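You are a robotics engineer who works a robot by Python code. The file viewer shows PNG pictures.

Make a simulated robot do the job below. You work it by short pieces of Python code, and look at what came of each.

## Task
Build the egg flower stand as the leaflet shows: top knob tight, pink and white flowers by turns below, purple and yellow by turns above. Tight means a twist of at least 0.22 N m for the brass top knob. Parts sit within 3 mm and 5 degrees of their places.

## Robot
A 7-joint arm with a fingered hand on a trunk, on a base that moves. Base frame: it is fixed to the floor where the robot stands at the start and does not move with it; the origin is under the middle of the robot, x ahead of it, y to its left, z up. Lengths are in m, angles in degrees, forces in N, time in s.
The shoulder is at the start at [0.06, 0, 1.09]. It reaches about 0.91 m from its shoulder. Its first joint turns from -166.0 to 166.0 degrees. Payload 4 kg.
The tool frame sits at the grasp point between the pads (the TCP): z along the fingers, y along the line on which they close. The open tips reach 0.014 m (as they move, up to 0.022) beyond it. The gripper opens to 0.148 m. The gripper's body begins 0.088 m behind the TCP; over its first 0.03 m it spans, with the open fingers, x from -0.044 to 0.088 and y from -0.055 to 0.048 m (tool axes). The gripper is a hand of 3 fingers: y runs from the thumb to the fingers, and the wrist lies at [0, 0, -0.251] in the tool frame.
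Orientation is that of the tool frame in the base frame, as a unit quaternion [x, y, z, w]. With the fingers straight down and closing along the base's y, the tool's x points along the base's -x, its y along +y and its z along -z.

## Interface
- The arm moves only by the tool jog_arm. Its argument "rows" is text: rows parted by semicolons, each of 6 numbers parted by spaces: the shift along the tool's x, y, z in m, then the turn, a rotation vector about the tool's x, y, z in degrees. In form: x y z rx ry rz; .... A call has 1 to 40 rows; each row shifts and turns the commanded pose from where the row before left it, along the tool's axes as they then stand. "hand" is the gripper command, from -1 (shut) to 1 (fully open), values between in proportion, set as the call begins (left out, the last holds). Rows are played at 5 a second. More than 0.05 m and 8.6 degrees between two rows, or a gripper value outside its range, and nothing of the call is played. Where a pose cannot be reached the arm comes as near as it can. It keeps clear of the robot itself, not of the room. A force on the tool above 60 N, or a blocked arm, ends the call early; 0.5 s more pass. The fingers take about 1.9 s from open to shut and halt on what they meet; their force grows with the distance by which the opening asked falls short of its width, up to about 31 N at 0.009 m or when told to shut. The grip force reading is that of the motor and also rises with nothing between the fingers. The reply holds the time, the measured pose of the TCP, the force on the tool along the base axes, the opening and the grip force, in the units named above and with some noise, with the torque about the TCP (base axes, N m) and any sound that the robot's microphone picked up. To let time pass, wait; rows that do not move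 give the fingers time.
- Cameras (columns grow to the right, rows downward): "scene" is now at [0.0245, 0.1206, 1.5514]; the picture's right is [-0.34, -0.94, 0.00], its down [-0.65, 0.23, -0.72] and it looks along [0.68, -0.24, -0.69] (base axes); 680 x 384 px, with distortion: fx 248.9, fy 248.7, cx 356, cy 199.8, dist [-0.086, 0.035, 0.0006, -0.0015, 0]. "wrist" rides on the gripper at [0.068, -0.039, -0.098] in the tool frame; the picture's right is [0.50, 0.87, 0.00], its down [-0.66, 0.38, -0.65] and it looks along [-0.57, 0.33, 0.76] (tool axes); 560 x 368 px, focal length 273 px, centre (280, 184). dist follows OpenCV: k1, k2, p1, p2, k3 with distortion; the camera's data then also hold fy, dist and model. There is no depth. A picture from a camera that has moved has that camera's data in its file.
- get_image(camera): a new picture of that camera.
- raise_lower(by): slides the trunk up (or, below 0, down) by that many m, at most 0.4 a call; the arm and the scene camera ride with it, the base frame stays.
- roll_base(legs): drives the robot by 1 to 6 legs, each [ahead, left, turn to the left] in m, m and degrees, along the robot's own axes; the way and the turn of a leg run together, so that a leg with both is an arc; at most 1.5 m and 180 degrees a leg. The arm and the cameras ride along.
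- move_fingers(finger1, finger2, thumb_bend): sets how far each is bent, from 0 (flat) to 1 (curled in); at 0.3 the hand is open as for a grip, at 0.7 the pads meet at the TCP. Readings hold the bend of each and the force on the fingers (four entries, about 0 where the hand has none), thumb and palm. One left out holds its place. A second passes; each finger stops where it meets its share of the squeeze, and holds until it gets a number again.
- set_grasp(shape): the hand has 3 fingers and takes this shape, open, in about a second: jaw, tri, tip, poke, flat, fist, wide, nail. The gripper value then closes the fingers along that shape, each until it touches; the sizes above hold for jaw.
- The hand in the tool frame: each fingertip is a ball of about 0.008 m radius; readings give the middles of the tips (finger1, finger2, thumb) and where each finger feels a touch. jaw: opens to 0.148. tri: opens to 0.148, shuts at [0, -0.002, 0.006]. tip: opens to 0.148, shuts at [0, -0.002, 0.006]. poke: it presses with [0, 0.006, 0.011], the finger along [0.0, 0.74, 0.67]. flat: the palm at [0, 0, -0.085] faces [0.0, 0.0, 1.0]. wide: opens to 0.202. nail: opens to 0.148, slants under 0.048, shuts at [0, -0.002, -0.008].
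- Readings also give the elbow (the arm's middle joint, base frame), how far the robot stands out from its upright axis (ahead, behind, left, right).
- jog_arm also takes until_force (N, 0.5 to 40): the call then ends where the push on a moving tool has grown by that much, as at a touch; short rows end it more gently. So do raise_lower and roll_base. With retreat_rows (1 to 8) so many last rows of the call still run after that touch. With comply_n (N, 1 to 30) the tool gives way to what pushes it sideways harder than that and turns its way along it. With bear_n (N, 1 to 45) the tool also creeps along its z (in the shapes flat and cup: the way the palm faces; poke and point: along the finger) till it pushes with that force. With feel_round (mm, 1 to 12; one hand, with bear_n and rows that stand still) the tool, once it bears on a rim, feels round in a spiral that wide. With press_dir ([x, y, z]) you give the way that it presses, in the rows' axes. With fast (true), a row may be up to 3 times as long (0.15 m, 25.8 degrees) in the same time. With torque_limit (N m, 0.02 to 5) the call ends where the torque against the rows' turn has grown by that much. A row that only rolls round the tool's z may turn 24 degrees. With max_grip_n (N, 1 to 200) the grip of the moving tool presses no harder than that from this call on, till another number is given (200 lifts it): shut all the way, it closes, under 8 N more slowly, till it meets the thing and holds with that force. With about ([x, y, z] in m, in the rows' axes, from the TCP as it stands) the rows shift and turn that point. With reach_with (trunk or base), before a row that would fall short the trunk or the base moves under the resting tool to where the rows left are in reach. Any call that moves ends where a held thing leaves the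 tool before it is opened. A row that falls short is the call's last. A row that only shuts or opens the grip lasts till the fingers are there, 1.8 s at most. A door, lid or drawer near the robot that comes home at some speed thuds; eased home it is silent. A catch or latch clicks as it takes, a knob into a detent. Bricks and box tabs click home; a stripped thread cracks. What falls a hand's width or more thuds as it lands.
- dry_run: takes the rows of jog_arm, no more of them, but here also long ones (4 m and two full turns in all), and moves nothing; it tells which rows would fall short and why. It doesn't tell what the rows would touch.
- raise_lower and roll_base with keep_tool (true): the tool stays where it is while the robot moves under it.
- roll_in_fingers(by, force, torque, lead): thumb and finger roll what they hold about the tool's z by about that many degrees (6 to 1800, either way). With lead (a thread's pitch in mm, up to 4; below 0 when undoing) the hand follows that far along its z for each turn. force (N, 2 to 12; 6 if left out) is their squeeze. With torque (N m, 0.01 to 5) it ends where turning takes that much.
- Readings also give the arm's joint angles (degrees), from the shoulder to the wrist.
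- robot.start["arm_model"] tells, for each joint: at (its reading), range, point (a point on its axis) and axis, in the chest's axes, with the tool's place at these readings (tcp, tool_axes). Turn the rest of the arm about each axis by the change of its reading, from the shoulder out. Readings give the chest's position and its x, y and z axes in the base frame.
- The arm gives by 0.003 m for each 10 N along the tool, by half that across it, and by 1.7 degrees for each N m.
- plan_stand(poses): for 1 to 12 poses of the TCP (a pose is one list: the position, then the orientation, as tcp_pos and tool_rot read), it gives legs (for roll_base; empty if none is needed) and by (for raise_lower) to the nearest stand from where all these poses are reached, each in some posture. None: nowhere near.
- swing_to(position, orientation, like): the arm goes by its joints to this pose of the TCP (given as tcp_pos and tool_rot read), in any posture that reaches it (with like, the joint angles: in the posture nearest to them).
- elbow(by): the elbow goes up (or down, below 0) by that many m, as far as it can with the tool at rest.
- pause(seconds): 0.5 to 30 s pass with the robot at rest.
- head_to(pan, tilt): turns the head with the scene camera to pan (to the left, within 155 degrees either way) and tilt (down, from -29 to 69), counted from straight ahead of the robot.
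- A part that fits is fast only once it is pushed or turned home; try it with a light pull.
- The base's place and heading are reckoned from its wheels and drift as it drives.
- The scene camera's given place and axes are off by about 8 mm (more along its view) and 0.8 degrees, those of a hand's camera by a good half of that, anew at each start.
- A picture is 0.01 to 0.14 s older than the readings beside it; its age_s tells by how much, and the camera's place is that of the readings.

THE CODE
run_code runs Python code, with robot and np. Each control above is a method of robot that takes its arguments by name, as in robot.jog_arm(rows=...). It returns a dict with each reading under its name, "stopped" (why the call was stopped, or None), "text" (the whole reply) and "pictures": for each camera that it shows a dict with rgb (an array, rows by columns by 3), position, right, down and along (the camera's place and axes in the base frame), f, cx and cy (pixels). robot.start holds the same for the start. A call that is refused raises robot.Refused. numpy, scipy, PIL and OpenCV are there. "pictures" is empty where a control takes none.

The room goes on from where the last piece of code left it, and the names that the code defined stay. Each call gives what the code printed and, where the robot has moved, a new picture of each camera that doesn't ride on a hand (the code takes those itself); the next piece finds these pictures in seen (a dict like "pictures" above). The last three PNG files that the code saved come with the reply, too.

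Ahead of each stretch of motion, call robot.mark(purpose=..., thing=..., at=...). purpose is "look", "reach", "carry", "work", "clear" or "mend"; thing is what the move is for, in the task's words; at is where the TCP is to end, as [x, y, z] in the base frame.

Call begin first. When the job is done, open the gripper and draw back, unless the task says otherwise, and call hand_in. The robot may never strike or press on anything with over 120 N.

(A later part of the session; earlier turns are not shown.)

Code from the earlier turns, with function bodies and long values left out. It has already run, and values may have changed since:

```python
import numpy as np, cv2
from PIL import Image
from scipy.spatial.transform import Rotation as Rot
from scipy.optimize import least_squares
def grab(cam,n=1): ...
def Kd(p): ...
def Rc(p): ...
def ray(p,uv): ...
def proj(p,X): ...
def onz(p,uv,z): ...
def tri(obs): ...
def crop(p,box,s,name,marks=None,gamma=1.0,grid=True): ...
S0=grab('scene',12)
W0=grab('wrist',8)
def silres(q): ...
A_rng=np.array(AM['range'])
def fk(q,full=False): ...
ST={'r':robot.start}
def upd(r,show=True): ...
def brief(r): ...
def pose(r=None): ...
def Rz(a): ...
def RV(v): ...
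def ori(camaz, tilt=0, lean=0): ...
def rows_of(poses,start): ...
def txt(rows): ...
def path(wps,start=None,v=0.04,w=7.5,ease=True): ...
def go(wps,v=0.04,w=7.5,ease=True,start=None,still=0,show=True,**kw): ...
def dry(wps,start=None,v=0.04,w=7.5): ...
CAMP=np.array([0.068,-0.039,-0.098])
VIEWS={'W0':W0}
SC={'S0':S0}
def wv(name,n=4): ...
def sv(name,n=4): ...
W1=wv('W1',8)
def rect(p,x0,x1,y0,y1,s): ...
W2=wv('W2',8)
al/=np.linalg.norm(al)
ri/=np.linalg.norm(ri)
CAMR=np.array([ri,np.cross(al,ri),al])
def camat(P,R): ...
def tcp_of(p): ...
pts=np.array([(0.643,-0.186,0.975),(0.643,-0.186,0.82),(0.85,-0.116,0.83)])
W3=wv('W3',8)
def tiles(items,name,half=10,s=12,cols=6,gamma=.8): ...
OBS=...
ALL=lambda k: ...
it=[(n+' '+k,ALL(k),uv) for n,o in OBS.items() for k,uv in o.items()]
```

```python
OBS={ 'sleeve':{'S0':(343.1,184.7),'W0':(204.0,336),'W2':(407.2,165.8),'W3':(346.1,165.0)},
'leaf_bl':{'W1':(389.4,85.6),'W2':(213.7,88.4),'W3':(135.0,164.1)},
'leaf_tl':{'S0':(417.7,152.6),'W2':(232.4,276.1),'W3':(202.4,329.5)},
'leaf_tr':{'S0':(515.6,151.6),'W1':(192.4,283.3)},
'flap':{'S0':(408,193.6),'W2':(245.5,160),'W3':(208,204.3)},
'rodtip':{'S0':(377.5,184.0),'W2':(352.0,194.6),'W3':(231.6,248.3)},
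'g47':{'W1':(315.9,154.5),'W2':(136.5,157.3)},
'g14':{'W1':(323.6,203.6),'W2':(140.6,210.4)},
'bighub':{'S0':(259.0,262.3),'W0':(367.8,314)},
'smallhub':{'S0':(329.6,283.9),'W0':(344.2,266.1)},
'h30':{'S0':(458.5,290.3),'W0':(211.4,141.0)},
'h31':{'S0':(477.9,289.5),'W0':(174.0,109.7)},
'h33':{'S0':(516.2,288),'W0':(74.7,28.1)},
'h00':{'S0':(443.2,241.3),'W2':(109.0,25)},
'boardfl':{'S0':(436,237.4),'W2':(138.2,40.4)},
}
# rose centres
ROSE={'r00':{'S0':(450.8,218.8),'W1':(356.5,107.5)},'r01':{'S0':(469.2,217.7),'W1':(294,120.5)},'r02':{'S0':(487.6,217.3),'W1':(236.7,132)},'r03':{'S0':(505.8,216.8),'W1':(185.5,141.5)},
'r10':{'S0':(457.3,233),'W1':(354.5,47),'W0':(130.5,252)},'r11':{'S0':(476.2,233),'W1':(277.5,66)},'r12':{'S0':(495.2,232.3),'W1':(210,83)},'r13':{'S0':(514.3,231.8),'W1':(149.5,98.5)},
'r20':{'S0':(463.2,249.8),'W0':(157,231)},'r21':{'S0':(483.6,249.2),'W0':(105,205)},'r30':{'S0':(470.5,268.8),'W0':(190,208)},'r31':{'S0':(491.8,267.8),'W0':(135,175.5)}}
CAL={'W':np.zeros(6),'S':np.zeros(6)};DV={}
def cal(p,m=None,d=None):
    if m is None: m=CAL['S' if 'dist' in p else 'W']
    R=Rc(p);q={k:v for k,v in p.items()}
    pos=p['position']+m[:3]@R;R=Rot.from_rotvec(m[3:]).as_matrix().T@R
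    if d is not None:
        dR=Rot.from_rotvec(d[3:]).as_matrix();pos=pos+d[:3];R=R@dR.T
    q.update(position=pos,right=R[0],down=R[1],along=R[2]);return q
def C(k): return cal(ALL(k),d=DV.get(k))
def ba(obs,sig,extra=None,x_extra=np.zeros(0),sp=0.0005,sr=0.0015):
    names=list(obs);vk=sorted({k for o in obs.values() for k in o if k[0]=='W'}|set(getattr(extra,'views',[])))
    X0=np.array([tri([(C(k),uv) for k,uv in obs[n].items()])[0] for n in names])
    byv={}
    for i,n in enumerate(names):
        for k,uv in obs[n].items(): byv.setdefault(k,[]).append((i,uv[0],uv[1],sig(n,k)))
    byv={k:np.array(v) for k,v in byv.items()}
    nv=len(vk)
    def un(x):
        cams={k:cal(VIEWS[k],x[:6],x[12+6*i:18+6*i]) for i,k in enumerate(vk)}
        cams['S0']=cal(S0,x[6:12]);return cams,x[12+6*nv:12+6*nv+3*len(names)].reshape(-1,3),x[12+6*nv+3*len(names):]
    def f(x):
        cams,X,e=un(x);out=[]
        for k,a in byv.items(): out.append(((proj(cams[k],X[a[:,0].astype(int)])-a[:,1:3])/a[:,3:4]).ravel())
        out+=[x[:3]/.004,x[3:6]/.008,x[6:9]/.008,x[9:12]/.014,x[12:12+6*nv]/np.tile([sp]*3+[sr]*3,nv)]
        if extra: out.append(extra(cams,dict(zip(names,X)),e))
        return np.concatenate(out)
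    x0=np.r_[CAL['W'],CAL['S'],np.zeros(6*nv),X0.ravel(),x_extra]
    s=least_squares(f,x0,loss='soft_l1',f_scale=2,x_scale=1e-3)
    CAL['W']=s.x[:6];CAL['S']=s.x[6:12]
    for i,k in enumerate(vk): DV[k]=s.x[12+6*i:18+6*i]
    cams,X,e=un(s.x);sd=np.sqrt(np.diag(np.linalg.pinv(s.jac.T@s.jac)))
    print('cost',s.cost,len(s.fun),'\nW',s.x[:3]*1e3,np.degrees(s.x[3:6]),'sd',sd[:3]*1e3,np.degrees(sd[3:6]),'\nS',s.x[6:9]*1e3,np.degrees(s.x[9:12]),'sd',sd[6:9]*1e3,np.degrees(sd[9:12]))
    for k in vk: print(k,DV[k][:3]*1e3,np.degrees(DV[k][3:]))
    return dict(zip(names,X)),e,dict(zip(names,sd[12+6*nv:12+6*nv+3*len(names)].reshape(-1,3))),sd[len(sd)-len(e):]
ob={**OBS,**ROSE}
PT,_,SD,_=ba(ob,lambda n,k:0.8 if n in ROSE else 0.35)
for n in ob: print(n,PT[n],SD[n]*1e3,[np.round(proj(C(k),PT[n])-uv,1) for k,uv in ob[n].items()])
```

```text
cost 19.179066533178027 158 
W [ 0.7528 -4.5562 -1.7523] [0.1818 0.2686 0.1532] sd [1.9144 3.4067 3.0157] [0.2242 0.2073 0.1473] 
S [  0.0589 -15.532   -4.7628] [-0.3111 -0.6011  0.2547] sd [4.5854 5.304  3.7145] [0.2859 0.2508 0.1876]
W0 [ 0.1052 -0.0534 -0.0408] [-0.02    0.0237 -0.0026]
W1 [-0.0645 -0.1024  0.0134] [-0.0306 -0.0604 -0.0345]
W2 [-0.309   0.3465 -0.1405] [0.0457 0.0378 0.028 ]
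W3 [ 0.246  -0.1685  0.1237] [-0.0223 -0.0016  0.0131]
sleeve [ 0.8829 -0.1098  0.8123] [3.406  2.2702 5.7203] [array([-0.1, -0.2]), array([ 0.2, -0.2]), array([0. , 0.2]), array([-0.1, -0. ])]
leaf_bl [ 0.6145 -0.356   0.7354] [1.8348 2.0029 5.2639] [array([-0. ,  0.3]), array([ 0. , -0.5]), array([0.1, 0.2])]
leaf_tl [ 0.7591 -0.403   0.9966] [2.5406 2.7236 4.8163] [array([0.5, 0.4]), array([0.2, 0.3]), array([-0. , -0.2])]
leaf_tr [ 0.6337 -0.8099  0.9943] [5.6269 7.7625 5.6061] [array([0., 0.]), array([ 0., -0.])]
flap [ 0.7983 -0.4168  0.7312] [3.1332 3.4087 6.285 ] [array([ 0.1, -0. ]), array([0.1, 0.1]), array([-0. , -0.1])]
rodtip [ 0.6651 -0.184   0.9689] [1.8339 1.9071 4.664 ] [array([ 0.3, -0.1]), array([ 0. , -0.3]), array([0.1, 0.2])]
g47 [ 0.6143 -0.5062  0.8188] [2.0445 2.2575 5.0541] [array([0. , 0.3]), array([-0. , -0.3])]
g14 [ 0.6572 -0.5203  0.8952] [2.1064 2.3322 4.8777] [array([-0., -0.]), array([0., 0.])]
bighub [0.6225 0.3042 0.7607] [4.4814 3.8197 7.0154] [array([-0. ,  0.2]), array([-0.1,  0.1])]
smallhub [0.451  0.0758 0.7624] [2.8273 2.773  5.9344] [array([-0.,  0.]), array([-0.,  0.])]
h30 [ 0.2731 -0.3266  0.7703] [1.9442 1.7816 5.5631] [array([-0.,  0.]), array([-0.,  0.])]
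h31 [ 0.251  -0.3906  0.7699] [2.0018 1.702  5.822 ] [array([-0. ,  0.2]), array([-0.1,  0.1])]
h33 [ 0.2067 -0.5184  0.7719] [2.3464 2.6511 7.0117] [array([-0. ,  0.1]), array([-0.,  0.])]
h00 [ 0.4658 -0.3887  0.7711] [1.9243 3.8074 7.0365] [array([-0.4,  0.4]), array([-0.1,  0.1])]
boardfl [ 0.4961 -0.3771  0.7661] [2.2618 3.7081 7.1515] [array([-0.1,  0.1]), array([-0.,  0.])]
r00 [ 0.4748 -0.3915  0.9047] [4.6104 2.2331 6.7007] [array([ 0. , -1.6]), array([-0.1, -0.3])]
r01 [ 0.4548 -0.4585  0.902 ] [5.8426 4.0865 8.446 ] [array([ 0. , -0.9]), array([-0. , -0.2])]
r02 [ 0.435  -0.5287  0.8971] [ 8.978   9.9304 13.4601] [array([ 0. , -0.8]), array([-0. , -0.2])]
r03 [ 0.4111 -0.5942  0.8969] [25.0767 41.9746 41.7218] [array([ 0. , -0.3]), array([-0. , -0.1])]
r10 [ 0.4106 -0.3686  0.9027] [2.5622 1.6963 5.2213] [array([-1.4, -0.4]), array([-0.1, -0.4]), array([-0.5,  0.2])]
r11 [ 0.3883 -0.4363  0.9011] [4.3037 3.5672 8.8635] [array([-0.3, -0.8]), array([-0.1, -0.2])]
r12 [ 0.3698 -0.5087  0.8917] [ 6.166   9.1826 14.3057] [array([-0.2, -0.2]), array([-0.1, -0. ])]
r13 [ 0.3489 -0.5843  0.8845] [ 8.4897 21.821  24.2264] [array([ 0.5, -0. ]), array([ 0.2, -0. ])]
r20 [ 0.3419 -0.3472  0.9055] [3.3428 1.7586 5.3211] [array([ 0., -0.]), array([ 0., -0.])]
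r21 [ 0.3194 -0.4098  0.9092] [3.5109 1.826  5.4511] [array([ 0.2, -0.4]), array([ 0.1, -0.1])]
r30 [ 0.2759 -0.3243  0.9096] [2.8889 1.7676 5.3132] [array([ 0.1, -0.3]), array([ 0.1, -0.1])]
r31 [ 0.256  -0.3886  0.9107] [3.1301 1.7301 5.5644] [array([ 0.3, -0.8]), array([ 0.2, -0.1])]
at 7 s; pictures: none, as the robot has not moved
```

```python
from scipy.ndimage import map_coordinates, gaussian_filter
fm=np.zeros((368,560),np.uint8)
for poly in [[(30,50),(120,50),(120,130),(105,200),(145,340),(170,368),(0,368),(0,140),(30,120)],[(420,50),(505,50),(512,140),(530,160),(520,368),(380,368),(392,300),(430,190)],[(252,244),(296,244),(300,350),(360,368),(185,368),(246,350)]]:
    cv2.fillPoly(fm,[np.int32(poly)],255)
def gray(p): return cv2.cvtColor(p['img'].astype(np.float32),cv2.COLOR_RGB2GRAY)
def patchmatch(ka,kb,uv,X0,nrm,h=7):
    # warp kb into ka by the plane (X0,nrm), refine by shift
    a,b=C(ka),C(kb);ga,gb=gaussian_filter(gray(a),.7),gaussian_filter(gray(b),.7)
    g=np.stack(np.meshgrid(np.arange(-h,h+1.),np.arange(-h,h+1.)),-1).reshape(-1,2)
    v=ray(a,uv+g);t=((X0-a['position'])@nrm)/(v@nrm)
    if (t<=0).any(): return None
    ub=proj(b,a['position']+v*t[:,None]);c=ub[len(g)//2]
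    if not(8<c[0]<552 and 8<c[1]<360) or fm[int(c[1]),int(c[0])] or ((a['position']+v[0]*t[0]-b['position'])@b['along'])<0: return None
    A=map_coordinates(ga,(uv+g).T[::-1],order=1);A=(A-A.mean())/(A.std()+1e-6)
    def res(d):
        B=map_coordinates(gb,(ub+d).T[::-1],order=1,mode='nearest');return (B-B.mean())/(B.std()+1e-6)-A
    d0=min(([i,j] for i in range(-3,4) for j in range(-3,4)),key=lambda d:(res(np.array(d))**2).sum())
    s=least_squares(res,np.array(d0,float)+.01,diff_step=None,x_scale=1);ncc=1-(s.fun**2).mean()/2
    return (c+s.x,ncc) if ncc>0.88 and np.abs(s.x).max()<4 else None
ln=np.cross(PT['leaf_tl']-PT['leaf_bl'],PT['g47']-PT['leaf_bl']);ln/=np.linalg.norm(ln)
AUTO={}
def auto(ka,others,poly,X0,nrm,tag,N=25,md=12):
    m=np.zeros((368,560),np.uint8);cv2.fillPoly(m,[np.int32(poly)],255);m[cv2.dilate(fm,np.ones((9,9)))>0]=0
    cs=cv2.goodFeaturesToTrack(gaussian_filter(gray(VIEWS[ka]),1),N,0.02,md,mask=m,blockSize=5).reshape(-1,2)
    n=0
    for i,uv in enumerate(cs):
        o={ka:tuple(uv)}
        for kb in others:
            q=patchmatch(ka,kb,uv.astype(float),X0,nrm)
            if q: o[kb]=tuple(q[0])
        if len(o)>1: AUTO[tag+str(i)]=o;n+=1
    print(tag,n)
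auto('W2',['W1','W3'],[(100,112),(208,96),(224,268),(125,278)],PT['g47'],ln,'L',22)
auto('W2',['W1','W3'],[(232,178),(298,170),(298,262),(240,300),(225,315),(140,305),(135,292),(238,282)],np.zeros(3),np.array([0,0,1.]),'F',12)
def sift(ka,kb,tag,N=25):
    sf=cv2.SIFT_create(contrastThreshold=.02);K=[]
    for k in (ka,kb):
        g=cv2.resize((255*(np.clip(gray(VIEWS[k]),0,255)/255)**.7).astype(np.uint8),None,fx=2,fy=2,interpolation=cv2.INTER_CUBIC)
        K.append(sf.detectAndCompute(g,cv2.resize(255-cv2.dilate(fm,np.ones((9,9))),None,fx=2,fy=2,interpolation=0)))
    n=0
    for m,m2 in sorted(cv2.BFMatcher().knnMatch(K[0][1],K[1][1],2),key=lambda m:m[0].distance):
        if m.distance>.75*m2.distance or n>=N: continue
        ua=(np.array(K[0][0][m.queryIdx].pt)-.25-.5)/2;ub=(np.array(K[1][0][m.trainIdx].pt)-.25-.5)/2
        X,e=tri([(C(ka),ua),(C(kb),ub)]);d=(X-C(ka)['position'])@C(ka)['along']
        if np.abs(e).max()<1.5 and 1.0<d<12 and K[0][0][m.queryIdx].size<16 and not any(np.hypot(*(np.array(o.get(ka,(0,0)))-ua))<3 and kb in o for o in AUTO.values()): AUTO[tag+str(n)]={ka:tuple(ua),kb:tuple(ub)};n+=1
    print(tag,n)
sift('W1','W2','A',15);sift('W2','W3','B',15)
def edges(p,uv,nrm,L=3,sm=.6,sign=0):
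    img=np.stack([gaussian_filter(p['img'][...,c],sm) for c in range(3)],-1);ts=np.arange(-L,L+.01,.1);out=[];st=[]
    for a,n in zip(uv,nrm):
        q=a+ts[:,None]*n;pr=np.stack([map_coordinates(img[...,c],q.T[::-1],order=3,mode='nearest',prefilter=False) for c in range(3)],-1)
        g=np.gradient(pr,axis=0)*10
        g=np.linalg.norm(g,axis=1) if np.ndim(sign)==0 else g@np.array(sign)
        i=g.argmax();out.append(q[i]);st.append(g[i] if 0<i<len(ts)-1 else 0)
    return np.array(out),np.array(st)
def circ(c,R,a): a=np.radians(a);return np.array(c)+R*np.c_[np.cos(a),np.sin(a),0*a]
def circ_edges(p,c,R,a,**kw):
    u=proj(p,circ(c,R,a));t=proj(p,circ(c,R,a+.1))-u;n=np.c_[t[:,1],-t[:,0]];n/=np.linalg.norm(n,axis=1)[:,None]
    n*=np.sign(((proj(p,circ(c,R*1.01,a))-u)*n).sum(1))[:,None]
    return edges(p,u,n,**kw)
def circ_res(p,uv,c,R):
    r=lambda u:np.linalg.norm((onz(p,u,c[2])-c)[:,:2],axis=1)
    r0=r(uv);return (r0-R)/np.hypot(r(uv+[.1,0])-r0,r(uv+[0,.1])-r0)*.1
def cyl_edges(p,c,R,zs,**kw):
    d=np.array(c[:2])-p['position'][:2];d/=np.linalg.norm(d);out=[]
    for sg in (1,-1):
        X=np.c_[np.tile(np.array(c[:2])+sg*R*np.array([-d[1],d[0]]),(len(zs),1)),zs];u=proj(p,X);t=u[-1]-u[0];n=np.array([t[1],-t[0]])/np.linalg.norm(t)
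        n*=np.sign((u[0]-proj(p,[c[0],c[1],zs[0]]))@n)
        e,s=edges(p,u,np.tile(n,(len(zs),1)),**kw);out.append(e[s>3])
    return out
def cyl_res(p,ee,c,R):
    out=[]
    for sg,e in zip((1,-1),ee):
        v=ray(p,e);h=v[:,:2]/np.linalg.norm(v[:,:2],axis=1)[:,None];d=np.array(c[:2])-p['position'][:2]
        off=-(h[:,0]*d[1]-h[:,1]*d[0]);dist=(h@d)/np.linalg.norm(v[:,:2],axis=1)*(v@p['along'])
        out.append((off-sg*R)*p['f']/dist)
    return np.concatenate(out)
ob={**OBS,**{k:ROSE[k] for k in('r10','r20','r21','r30','r31')},**AUTO}
sg=lambda n,k:0.9 if n in ROSE else 0.35 if n in OBS else 0.3
PT,_,SD,_=ba(ob,sg)
for n in OBS: print(n,PT[n],SD[n]*1e3)
print([PT[n][2].round(3) for n in AUTO if n[0]=='F'])
```

```text
L 22
F 7
A 10
B 15
cost 78.96004292715403 376 
W [ 3.3479 -4.5662 -1.0093] [0.1541 0.1179 0.143 ] sd [1.7096 3.1695 2.9569] [0.19   0.1342 0.1133] 
S [  0.0944 -11.7342  -5.6458] [-0.088  -0.6816  0.3578] sd [4.3683 5.2341 3.7226] [0.2865 0.2407 0.1729]
W0 [ 0.0491 -0.0472 -0.0699] [-0.0078  0.0245 -0.0171]
W1 [ 0.0915 -0.0694 -0.155 ] [-0.0743 -0.0582 -0.0662]
W2 [-0.5119  0.3061  0.3697] [0.0805 0.0158 0.037 ]
W3 [ 0.321  -0.1751 -0.1672] [-0.0189  0.0284  0.0476]
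sleeve [ 0.8841 -0.109   0.8123] [3.0234 1.9587 5.2819]
leaf_bl [ 0.6162 -0.3559  0.7348] [1.8023 1.93   5.0111]
leaf_tl [ 0.7609 -0.4025  0.9966] [2.2309 2.3853 4.5692]
leaf_tr [ 0.631 -0.805  0.996] [5.5459 7.6762 5.397 ]
flap [ 0.7992 -0.4159  0.7315] [2.891  2.9941 5.6985]
rodtip [ 0.6666 -0.1827  0.9689] [1.7579 1.8021 4.4317]
g47 [ 0.6158 -0.506   0.8184] [1.8704 2.2501 4.9415]
g14 [ 0.6586 -0.5201  0.895 ] [1.9591 2.3022 4.7756]
bighub [0.6243 0.3063 0.7595] [4.0286 3.803  6.3416]
smallhub [0.4517 0.0774 0.7615] [2.5552 2.7042 5.5361]
h30 [ 0.2735 -0.3249  0.7689] [1.9426 1.7423 5.3672]
h31 [ 0.2515 -0.3892  0.7681] [2.041  1.6763 5.6495]
h33 [ 0.2075 -0.5183  0.7686] [2.4753 2.7448 6.9708]
h00 [ 0.4673 -0.3889  0.7691] [1.8135 3.5109 6.7198]
boardfl [ 0.4979 -0.3775  0.7638] [2.178  3.6191 7.0697]
[np.float64(-0.001), np.float64(-0.038), np.float64(-0.049), np.float64(-0.04), np.float64(-0.195), np.float64(-0.029), np.float64(-0.102)]
at 7 s; pictures: none, as the robot has not moved
```

```python
crop(W2,(300,50,370,205),7,'a.png',gamma=.8)
crop(W3,(185,100,255,255),7,'b.png',gamma=.8)
a=np.hstack([np.array(Image.open('a.png')),np.array(Image.open('b.png')),crop(W3,(240,213,310,368),7,None,gamma=.7,marks=proj(cal(camat(np.zeros(3),np.eye(3))),np.array(ST['r']['fingertips'])))]);Image.fromarray(a).save('a.png')
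tips=proj(cal(camat(np.zeros(3),np.eye(3))),np.array(ST['r']['fingertips']));print(tips)
b=np.hstack([crop(W3,(0,45,150,368),3.5,None,gamma=.7,marks=tips),crop(W3,(385,45,535,368),3.5,None,gamma=.7,marks=tips)]);Image.fromarray(b).save('b.png')
print(tri([(C('W2'),(331.3,95.5)),(C('W3'),(218.5,142))]))
```

```text
[[455.7908  91.0279]
 [274.9468 270.0633]
 [ 84.95    93.3215]]
(array([ 0.6661, -0.1818,  0.8075]), [array([-0. , -0.3]), array([0.1, 0.2])])
at 7 s; pictures: a.png, b.png
```

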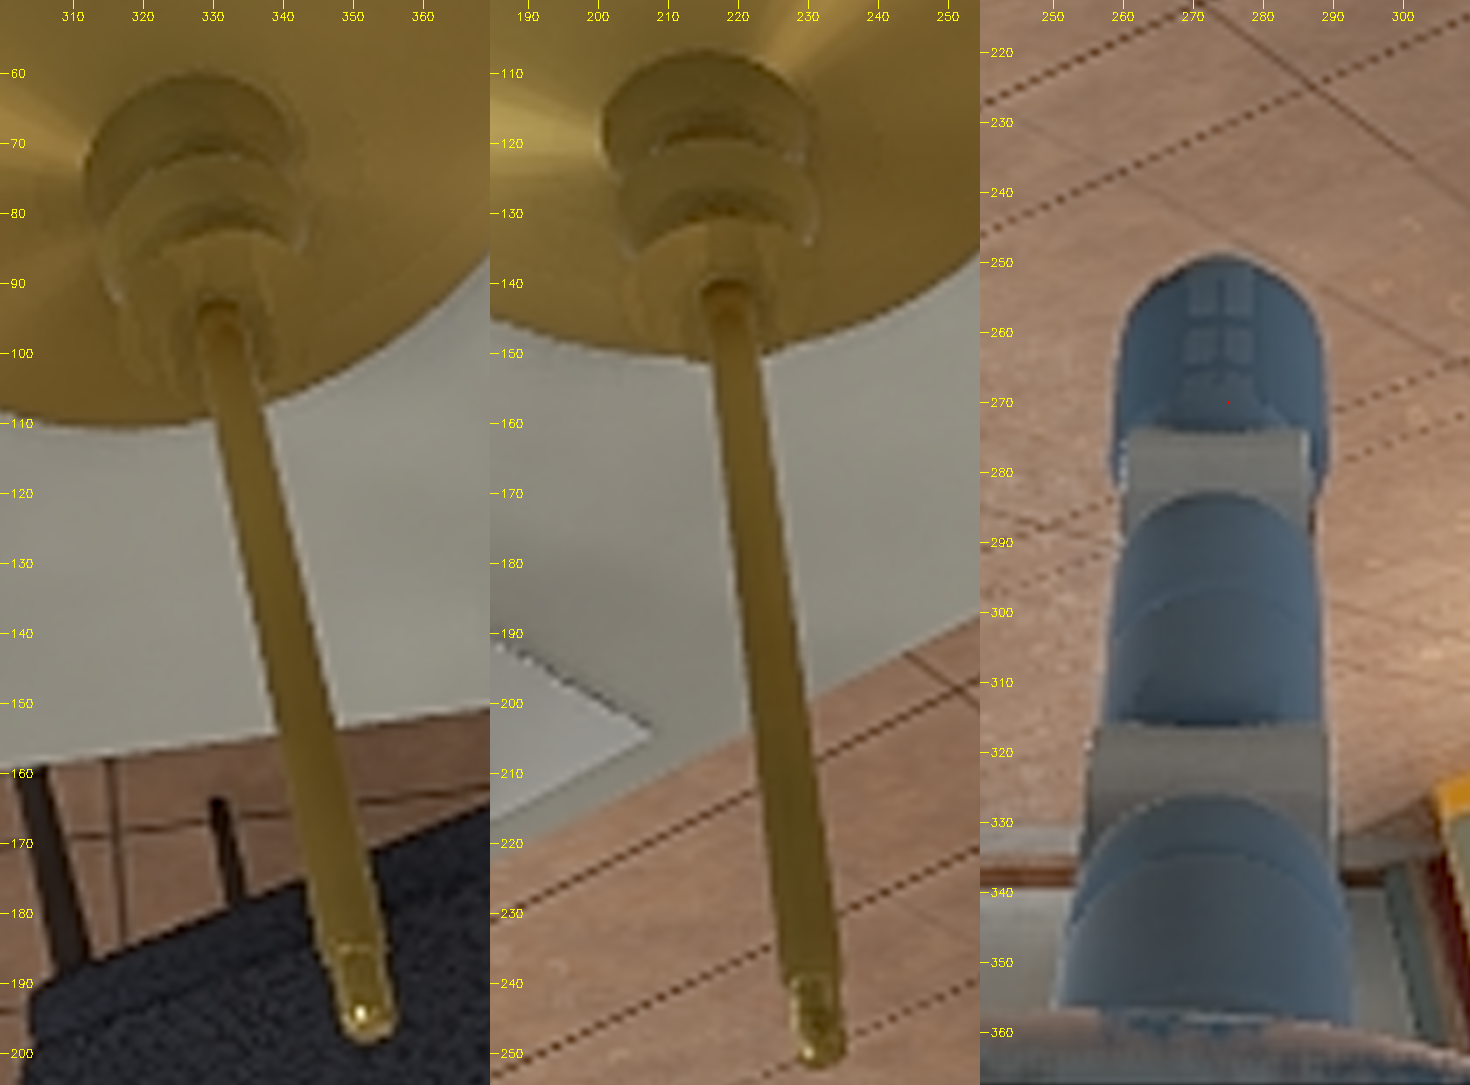

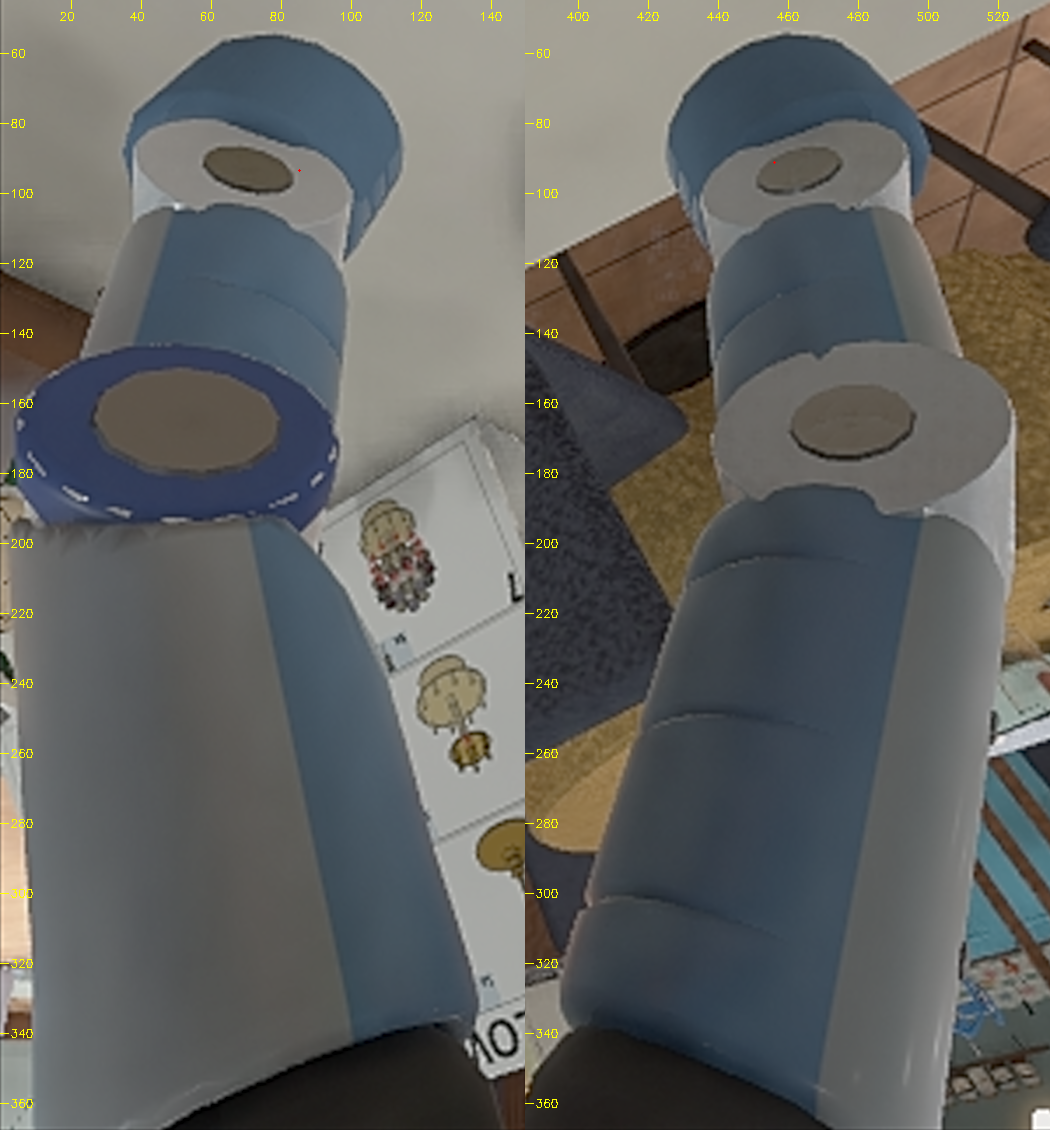

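```python
def hole(i,j):
    ej=(PT['h33']-PT['h30'])/3;ei=(PT['h00']-PT['h30'])/3
    return PT['h30']+ej*j+ei*(3-i)
print(np.linalg.norm(PT['h33']-PT['h30'])/3,np.linalg.norm(PT['h00']-PT['h30'])/3,[ (n,PT[n]) for n in PT if n in ROSE])
def overlay(p,c,prof,n=60): return np.concatenate([proj(p,circ(c+[0,0,z],R,np.linspace(0,360,n))) for z,R in prof])
# egg outlines picked by hand
EG=[('W0',(3,0),[(184,172),(186.5,164),(194,156),(203,153.5),(212,158),(217,168),(217.5,174),(215,182),(210,187.5)]),
('W0',(3,1),[(135.5,139),(138,130),(146,122),(156,119.3),(167,123),(174,131),(176,137),(173.5,148),(166,157)]),
('W1',(1,2),[(196.5,42),(199,31),(207,22),(217,18.5),(228,22),(235,32),(237,43),(235.5,54)]),
('W1',(0,2),[(223.5,94),(227,83),(241,74),(250,77),(256,87),(256.5,94),(254,103)]),
('W1',(1,3),[(142.5,59),(145,48),(152,40),(162,36.3),(174,40),(181,49),(183,60),(181,71),(176,78)]),
('S0',(3,0),[(456.8,279),(459,274.5),(458.5,284),(464,286.4),(469,285),(471.7,280.5)])]
def eggres(q):
    out=[]
    for n,(k,ij,uv) in enumerate(EG):
        p=C(k);c=hole(*ij)+[0,0,q[0]];c[:2]+=q[3+2*n:5+2*n];ax=np.array([q[1],q[1],q[2]])
        o=(p['position']-c)/ax;v=ray(p,np.array(uv,float))/ax;v/=np.linalg.norm(v,axis=1)[:,None]
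        out+=list((np.linalg.norm(np.cross(v,o),axis=1)-1)*.02/.0005)
    return np.r_[out,q[3:]/.002]
s=least_squares(eggres,np.r_[.07,.02,.027,np.zeros(12)],x_scale=1e-3);print(s.x,s.cost)
prof=[(0.112,.019),(0.135,.023),(0.14,.005)]
crop(W0,(105,100,235,225),9,'a.png',gamma=.7,marks=np.r_[overlay(C('W0'),hole(3,0)+[.001,.001,0],prof),overlay(C('W0'),hole(3,1)+[.002,.001,0],prof)])
crop(W1,(120,0,265,155),8,'b.png',gamma=.7,marks=np.r_[overlay(C('W1'),hole(1,2),prof),overlay(C('W1'),hole(0,2),prof)])
```

```text
0.06808541214516262 0.06801841911669647 [('r10', array([ 0.4132, -0.3677,  0.9008])), ('r20', array([ 0.3416, -0.3456,  0.9051])), ('r21', array([ 0.3191, -0.4082,  0.9087])), ('r30', array([ 0.2755, -0.3225,  0.9091])), ('r31', array([ 0.2557, -0.3869,  0.9101]))]
[0.0762 0.0211 0.0306 0.0011 0.0009 0.0015 0.0014 0.0017 0.0025 0.0014 0.0007 0.0029 0.0022 0.0017 0.0022] 23.833531751360194
at 7 s; pictures: a.png, b.png
```

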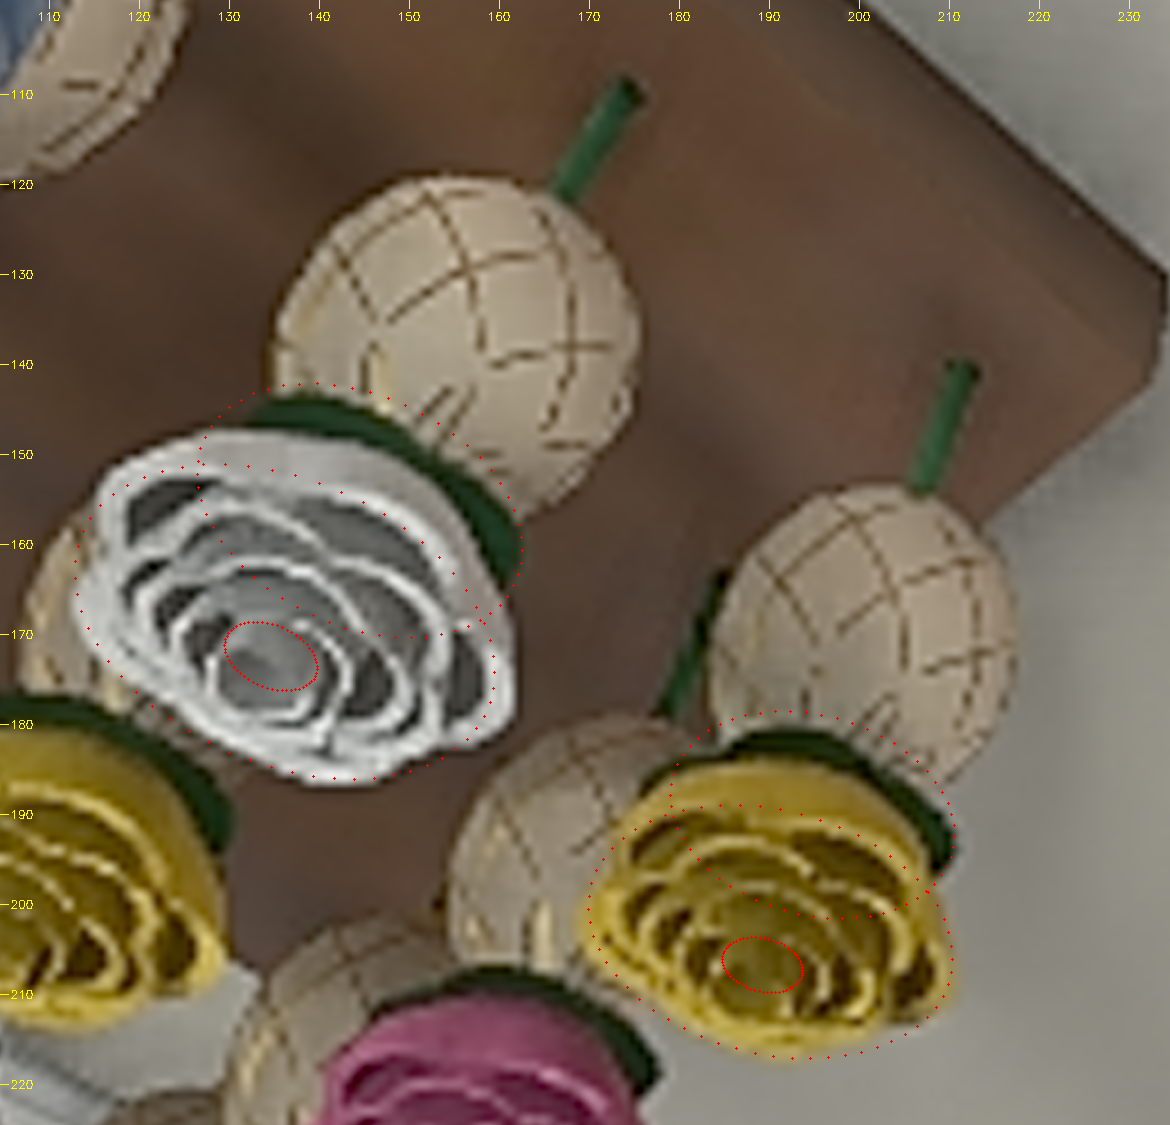

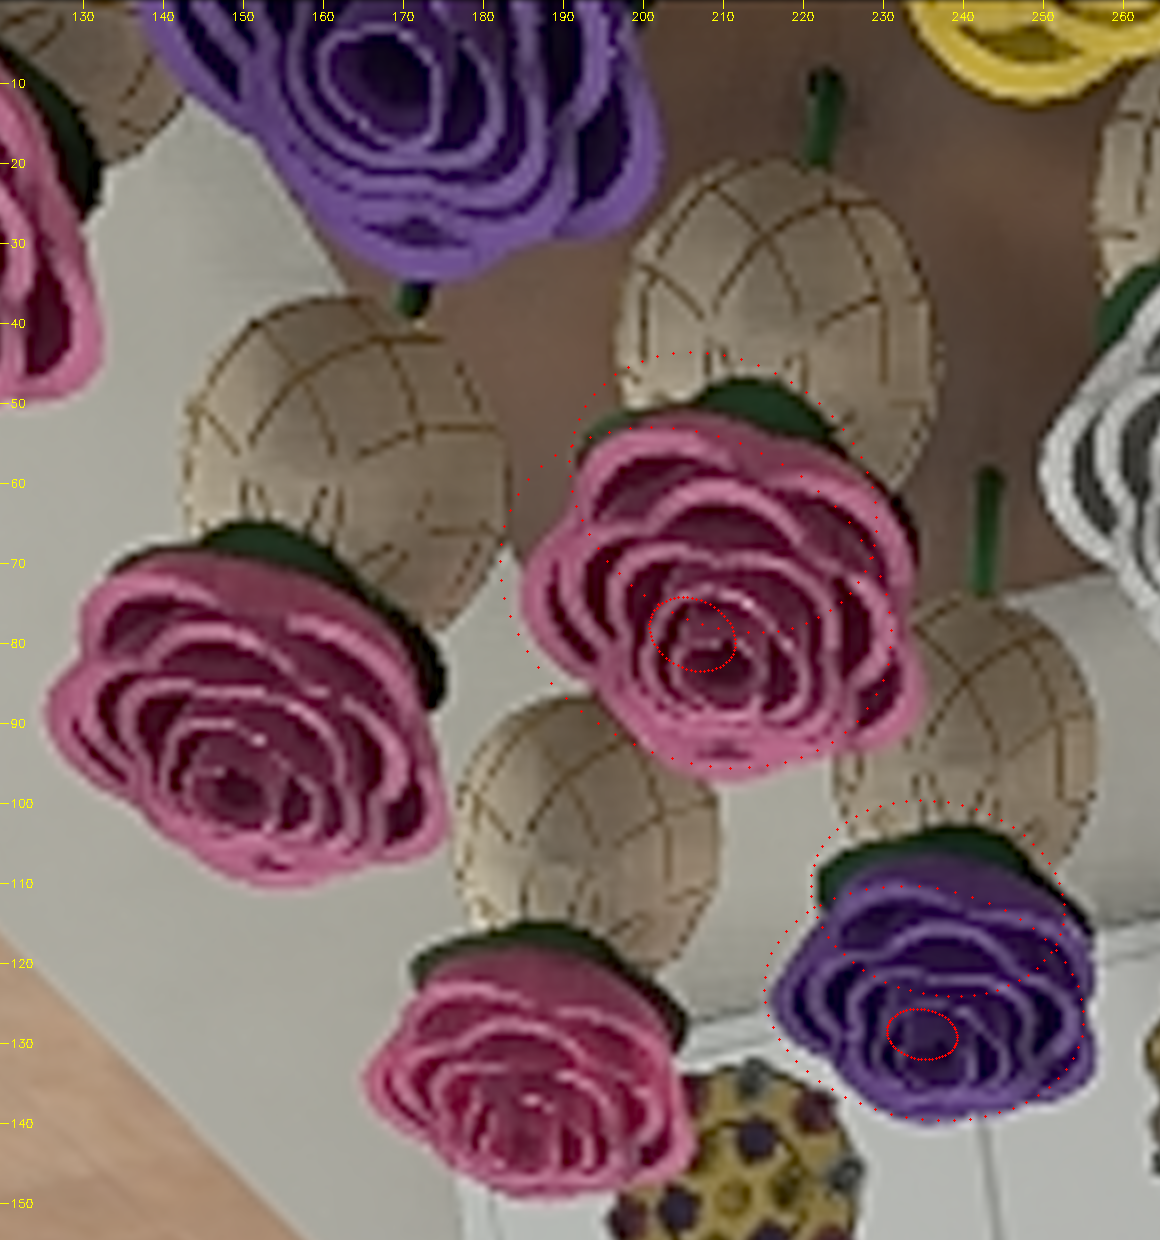

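```python
def here(): 
    return tcp_of(robot.get_image(camera='wrist')['pictures']['wrist'])
Rg=ori(-37,23,203);hub=PT['bighub']
Pv=hub+np.array([0,0,0.0])-Rg[:,2]*0.11
print(Pv,proj(cal(camat(Pv,Rg)),hub))
wp=[((0.58,0.14,0.96),ori(-43,21,190)),(Pv,Rg)]
dry(wp+[(hub,Rg)])
```

```text
[0.5848 0.2895 0.8607] [274.5339  90.6549]
12 would fall short: row 10, 11, 12 (row 10: joint 1, 2 at its end (1 is at the shoulder); short by 0.035 m and 0.0 degrees; another posture of the arm reaches the last pose; with reach_with the robot looks for a place from which the rows are in reach)
fingertips at the last pose, as now bent (base frame): [[0.635, 0.385, 0.769], [0.69, 0.254, 0.769], [0.558, 0.276, 0.721]]
at 7 s; pictures: scene
```

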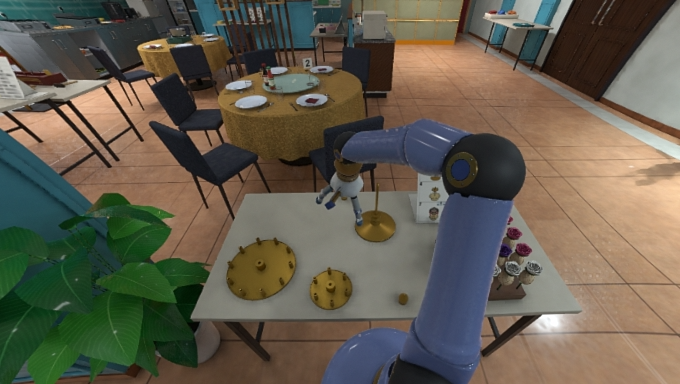

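```python
def ik(P,R,q0,chest=None,yaw=0,wq=0.002,extra=None):
    chest=np.array(ST['r']['chest position']) if chest is None else np.array(chest)
    Pc=Rz(-yaw)@(np.array(P)-chest);Rc_=Rz(-yaw)@R;q0=np.array(q0,float)
    def f(q):
        p,r=fk(q);return np.r_[(p-Pc)*1000,np.degrees(Rot.from_matrix(r.T@Rc_).as_rotvec())*3,(q-q0)*wq]
    s=least_squares(f,np.clip(q0,A_rng[:,0]+.1,A_rng[:,1]-.1),bounds=(A_rng[:,0],A_rng[:,1]))
    return s.x,np.linalg.norm(s.fun[:6])
qc=np.array(ST['r']['joint angles']);ch=np.array(ST['r']['chest position'])
Pw=hub-Rg[:,2]*0.16;print(Pw)
for q3 in (-100,-70,-40,0,40):
    q,e=ik(Pw,Rg,[-60 if q3<0 else -20,50,q3,80,0,40,0],wq=np.array([.0005,.0005,.05,.0005,.0005,.0005,.0005]))
    tr=np.array([fk(qc+(q-qc)*u)[0]+ch for u in np.linspace(0,1,11)])
    d=Pw-tr[0];d/=np.linalg.norm(d);dev=np.linalg.norm(np.cross(tr-tr[0],d),axis=1).max()
    print(q3,q.round(0),round(e,2),'dev',dev.round(3),'elbow',(fk(q,True)[2][3]+ch).round(2));print(tr[1::2].round(2).tolist())
```

```text
[0.5668 0.2818 0.9067]
-100 [ -78.   93. -100.   99.  107.   83.  -43.] 0.0 dev 0.251 elbow [0.17 0.32 1.08]
[[0.55, -0.03, 1.09], [0.5, 0.04, 1.19], [0.48, 0.15, 1.21], [0.5, 0.25, 1.13], [0.55, 0.29, 0.99]]
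-70 [-75.  61. -70.  99.  80.  51. -45.] 0.0 dev 0.232 elbow [0.17 0.28 1.24]
[[0.57, -0.01, 1.09], [0.54, 0.07, 1.18], [0.53, 0.16, 1.19], [0.54, 0.25, 1.12], [0.56, 0.29, 0.99]]
-40 [-59.  43. -40.  99.  49.  30. -30.] 0.0 dev 0.236 elbow [0.21 0.2  1.32]
[[0.58, -0.0, 1.09], [0.57, 0.07, 1.19], [0.56, 0.16, 1.2], [0.57, 0.24, 1.13], [0.57, 0.28, 0.99]]
0 [-30.  36.  -0.  99.  -7.  22.  14.] 0.0 dev 0.247 elbow [0.26 0.12 1.34]
[[0.59, -0.01, 1.1], [0.59, 0.05, 1.21], [0.59, 0.14, 1.22], [0.59, 0.22, 1.12], [0.58, 0.26, 0.97]]
40 [ -1.  43.  40.  99. -57.  34.  50.] 0.0 dev 0.254 elbow [0.31 0.03 1.32]
[[0.59, -0.02, 1.12], [0.59, 0.04, 1.24], [0.59, 0.14, 1.21], [0.61, 0.21, 1.07], [0.58, 0.25, 0.93]]
at 7 s; pictures: none, as the robot has not moved
```

```python
q,e=ik(Pw,Rg,[-20,40,15,99,-20,25,25],wq=np.array([.0005,.0005,.05,.0005,.0005,.0005,.0005]));print(q,e)
robot.mark(purpose='reach',thing='large tier',at=[0.624,0.306,0.76])
try:
    r=upd(robot.swing_to(position=[float(v) for v in Pw],orientation=[float(v) for v in Rot.from_matrix(Rg).as_quat()],like=[float(v) for v in q]))
    print(r['text'])
    W4=wv('W4',8);S4=sv('S4',6)
    crop(W4,(0,0,560,368),2.5,'a.png',gamma=.8)
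except robot.Refused as ex: print('refused',ex)
```

```text
[-19.092   37.0029  14.9983  98.8385 -28.5076  24.5472  30.2871] 3.7264656610847042e-06
t 10.5 stop None P [0.5673, 0.2815, 0.9054] F [-0.1, 0.0, 0.6] T [-0.02, -0.01, -0.01] open 0.1479 grip 0.1 [0.0, 0.0, 0.1, 0.1, 0.0, 0.0] q [-20.6, 37.1, 13.3, 98.6, -27.0, 24.6, 29.5]
time: 10.5
tcp_pos: [0.5673, 0.2815, 0.9054]
tool_rot: [0.541, 0.817, 0.163, 0.111]
ft_force: [-0.1, 0.0, 0.6]
wrist_torque: [-0.02, -0.01, -0.01]
opening: 0.1479
finger_force: 0.1
shape: jaw
bend: [0.3, 0.3, 0.3]
finger forces: [0.0, 0.0, 0.1, 0.1, 0.0, 0.0]
fingertips: [[0.0713, 0.0408, 0.0062], [-0.0709, 0.0414, 0.0063], [0.0, -0.0815, 0.0061]]
joint angles: [-20.6, 37.1, 13.3, 98.6, -27.0, 24.6, 29.5]
elbow: [0.2736, 0.089, 1.3372]
trunk travel left (down, up): [-0.525, 0.065]
robot x, y, heading: [-0.0005, 0.001, -0.0]
stands out: [0.645, 0.285, 0.374, 0.261]
chest position: [-0.0, 0.0003, 1.0906]
chest axes: [[1.0, 0.0, -0.0001], [0.0, 1.0, -0.0002], [0.0001, 0.0002, 1.0]]
head pan, tilt: [-19.7, 43.8]
at 11 s; pictures: scene, a.png
```

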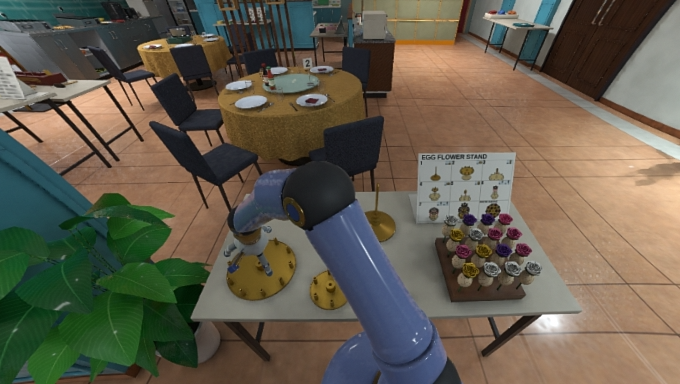

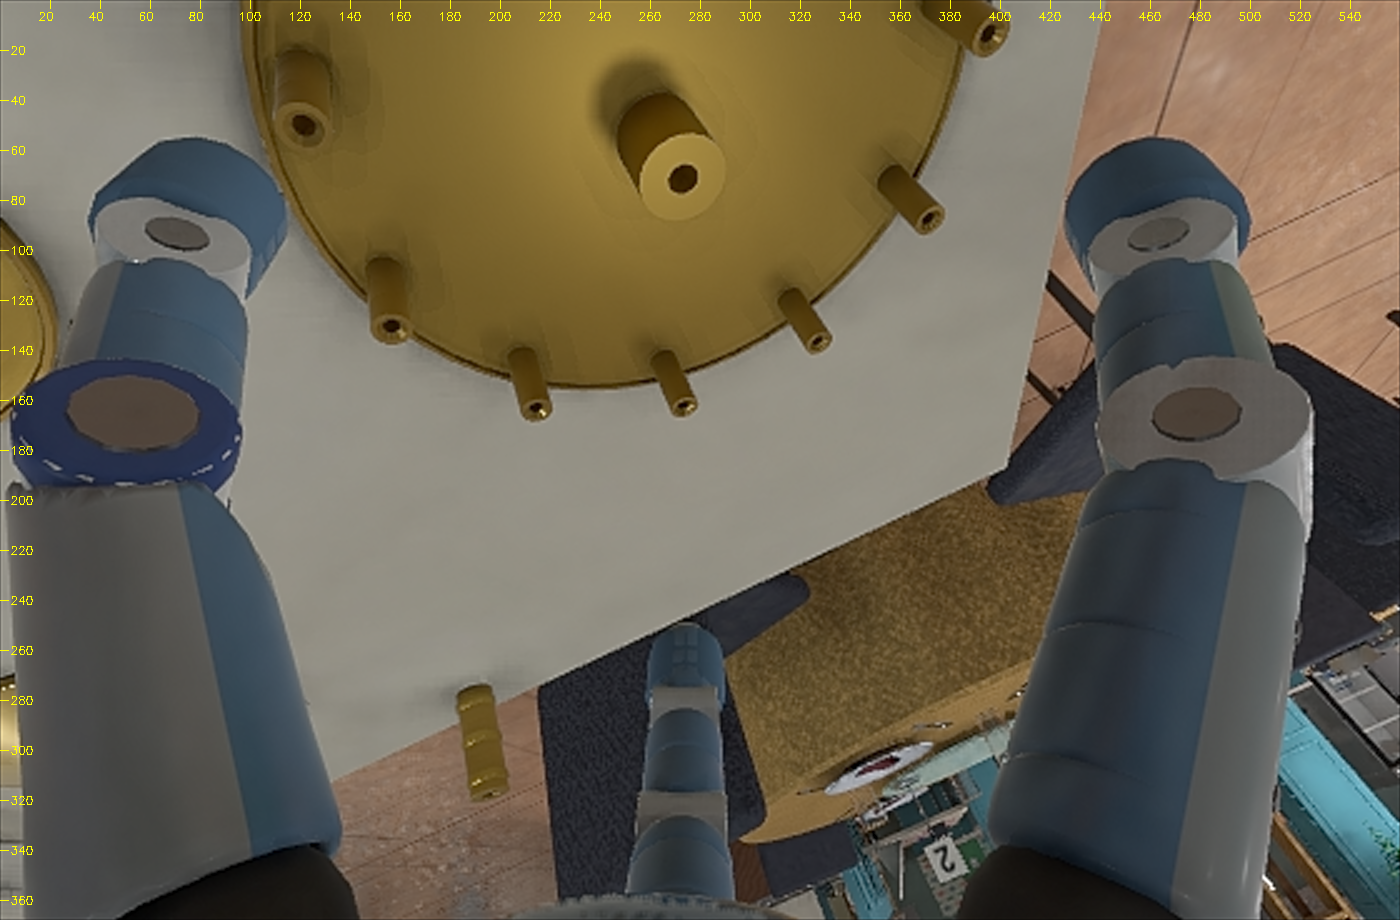

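```python
socks4=[(121.5,50),(156.5,130.5),(214.3,163),(273.5,162),(327.2,136.3),(371.3,87.3),(395,14)]
tiles([('hub',W4,(273.2,71))]+[('s%d'%i,W4,u) for i,u in enumerate(socks4)]+[('sleeve',W4,(195.5,317.5)),('tab',W4,(402.5,186.5)),('tab',S0,(245.3,194))],'a.png',half=12,s=12,cols=4)
crop(W4,(230,20,310,100),12,'b.png',gamma=.8)
X=onz(C('W4'),socks4,0.76);c=onz(C('W4'),(273.2,71),0.76);print(c,np.linalg.norm(X-c,axis=1),np.degrees(np.arctan2(*(X-c)[:,1::-1].T)))
print(proj(C('W4'),PT['sleeve']),proj(C('W4'),PT['bighub']))
```

```text
[0.6229 0.3025 0.76  ] [0.1189 0.1202 0.1213 0.122  0.1221 0.1214 0.1202] [-143.735  -107.4935  -71.7841  -36.1179   -0.6746   34.8168   70.3084]
[196.5139 315.9544] [277.0881  68.8455]
at 11 s; pictures: a.png, b.png
```

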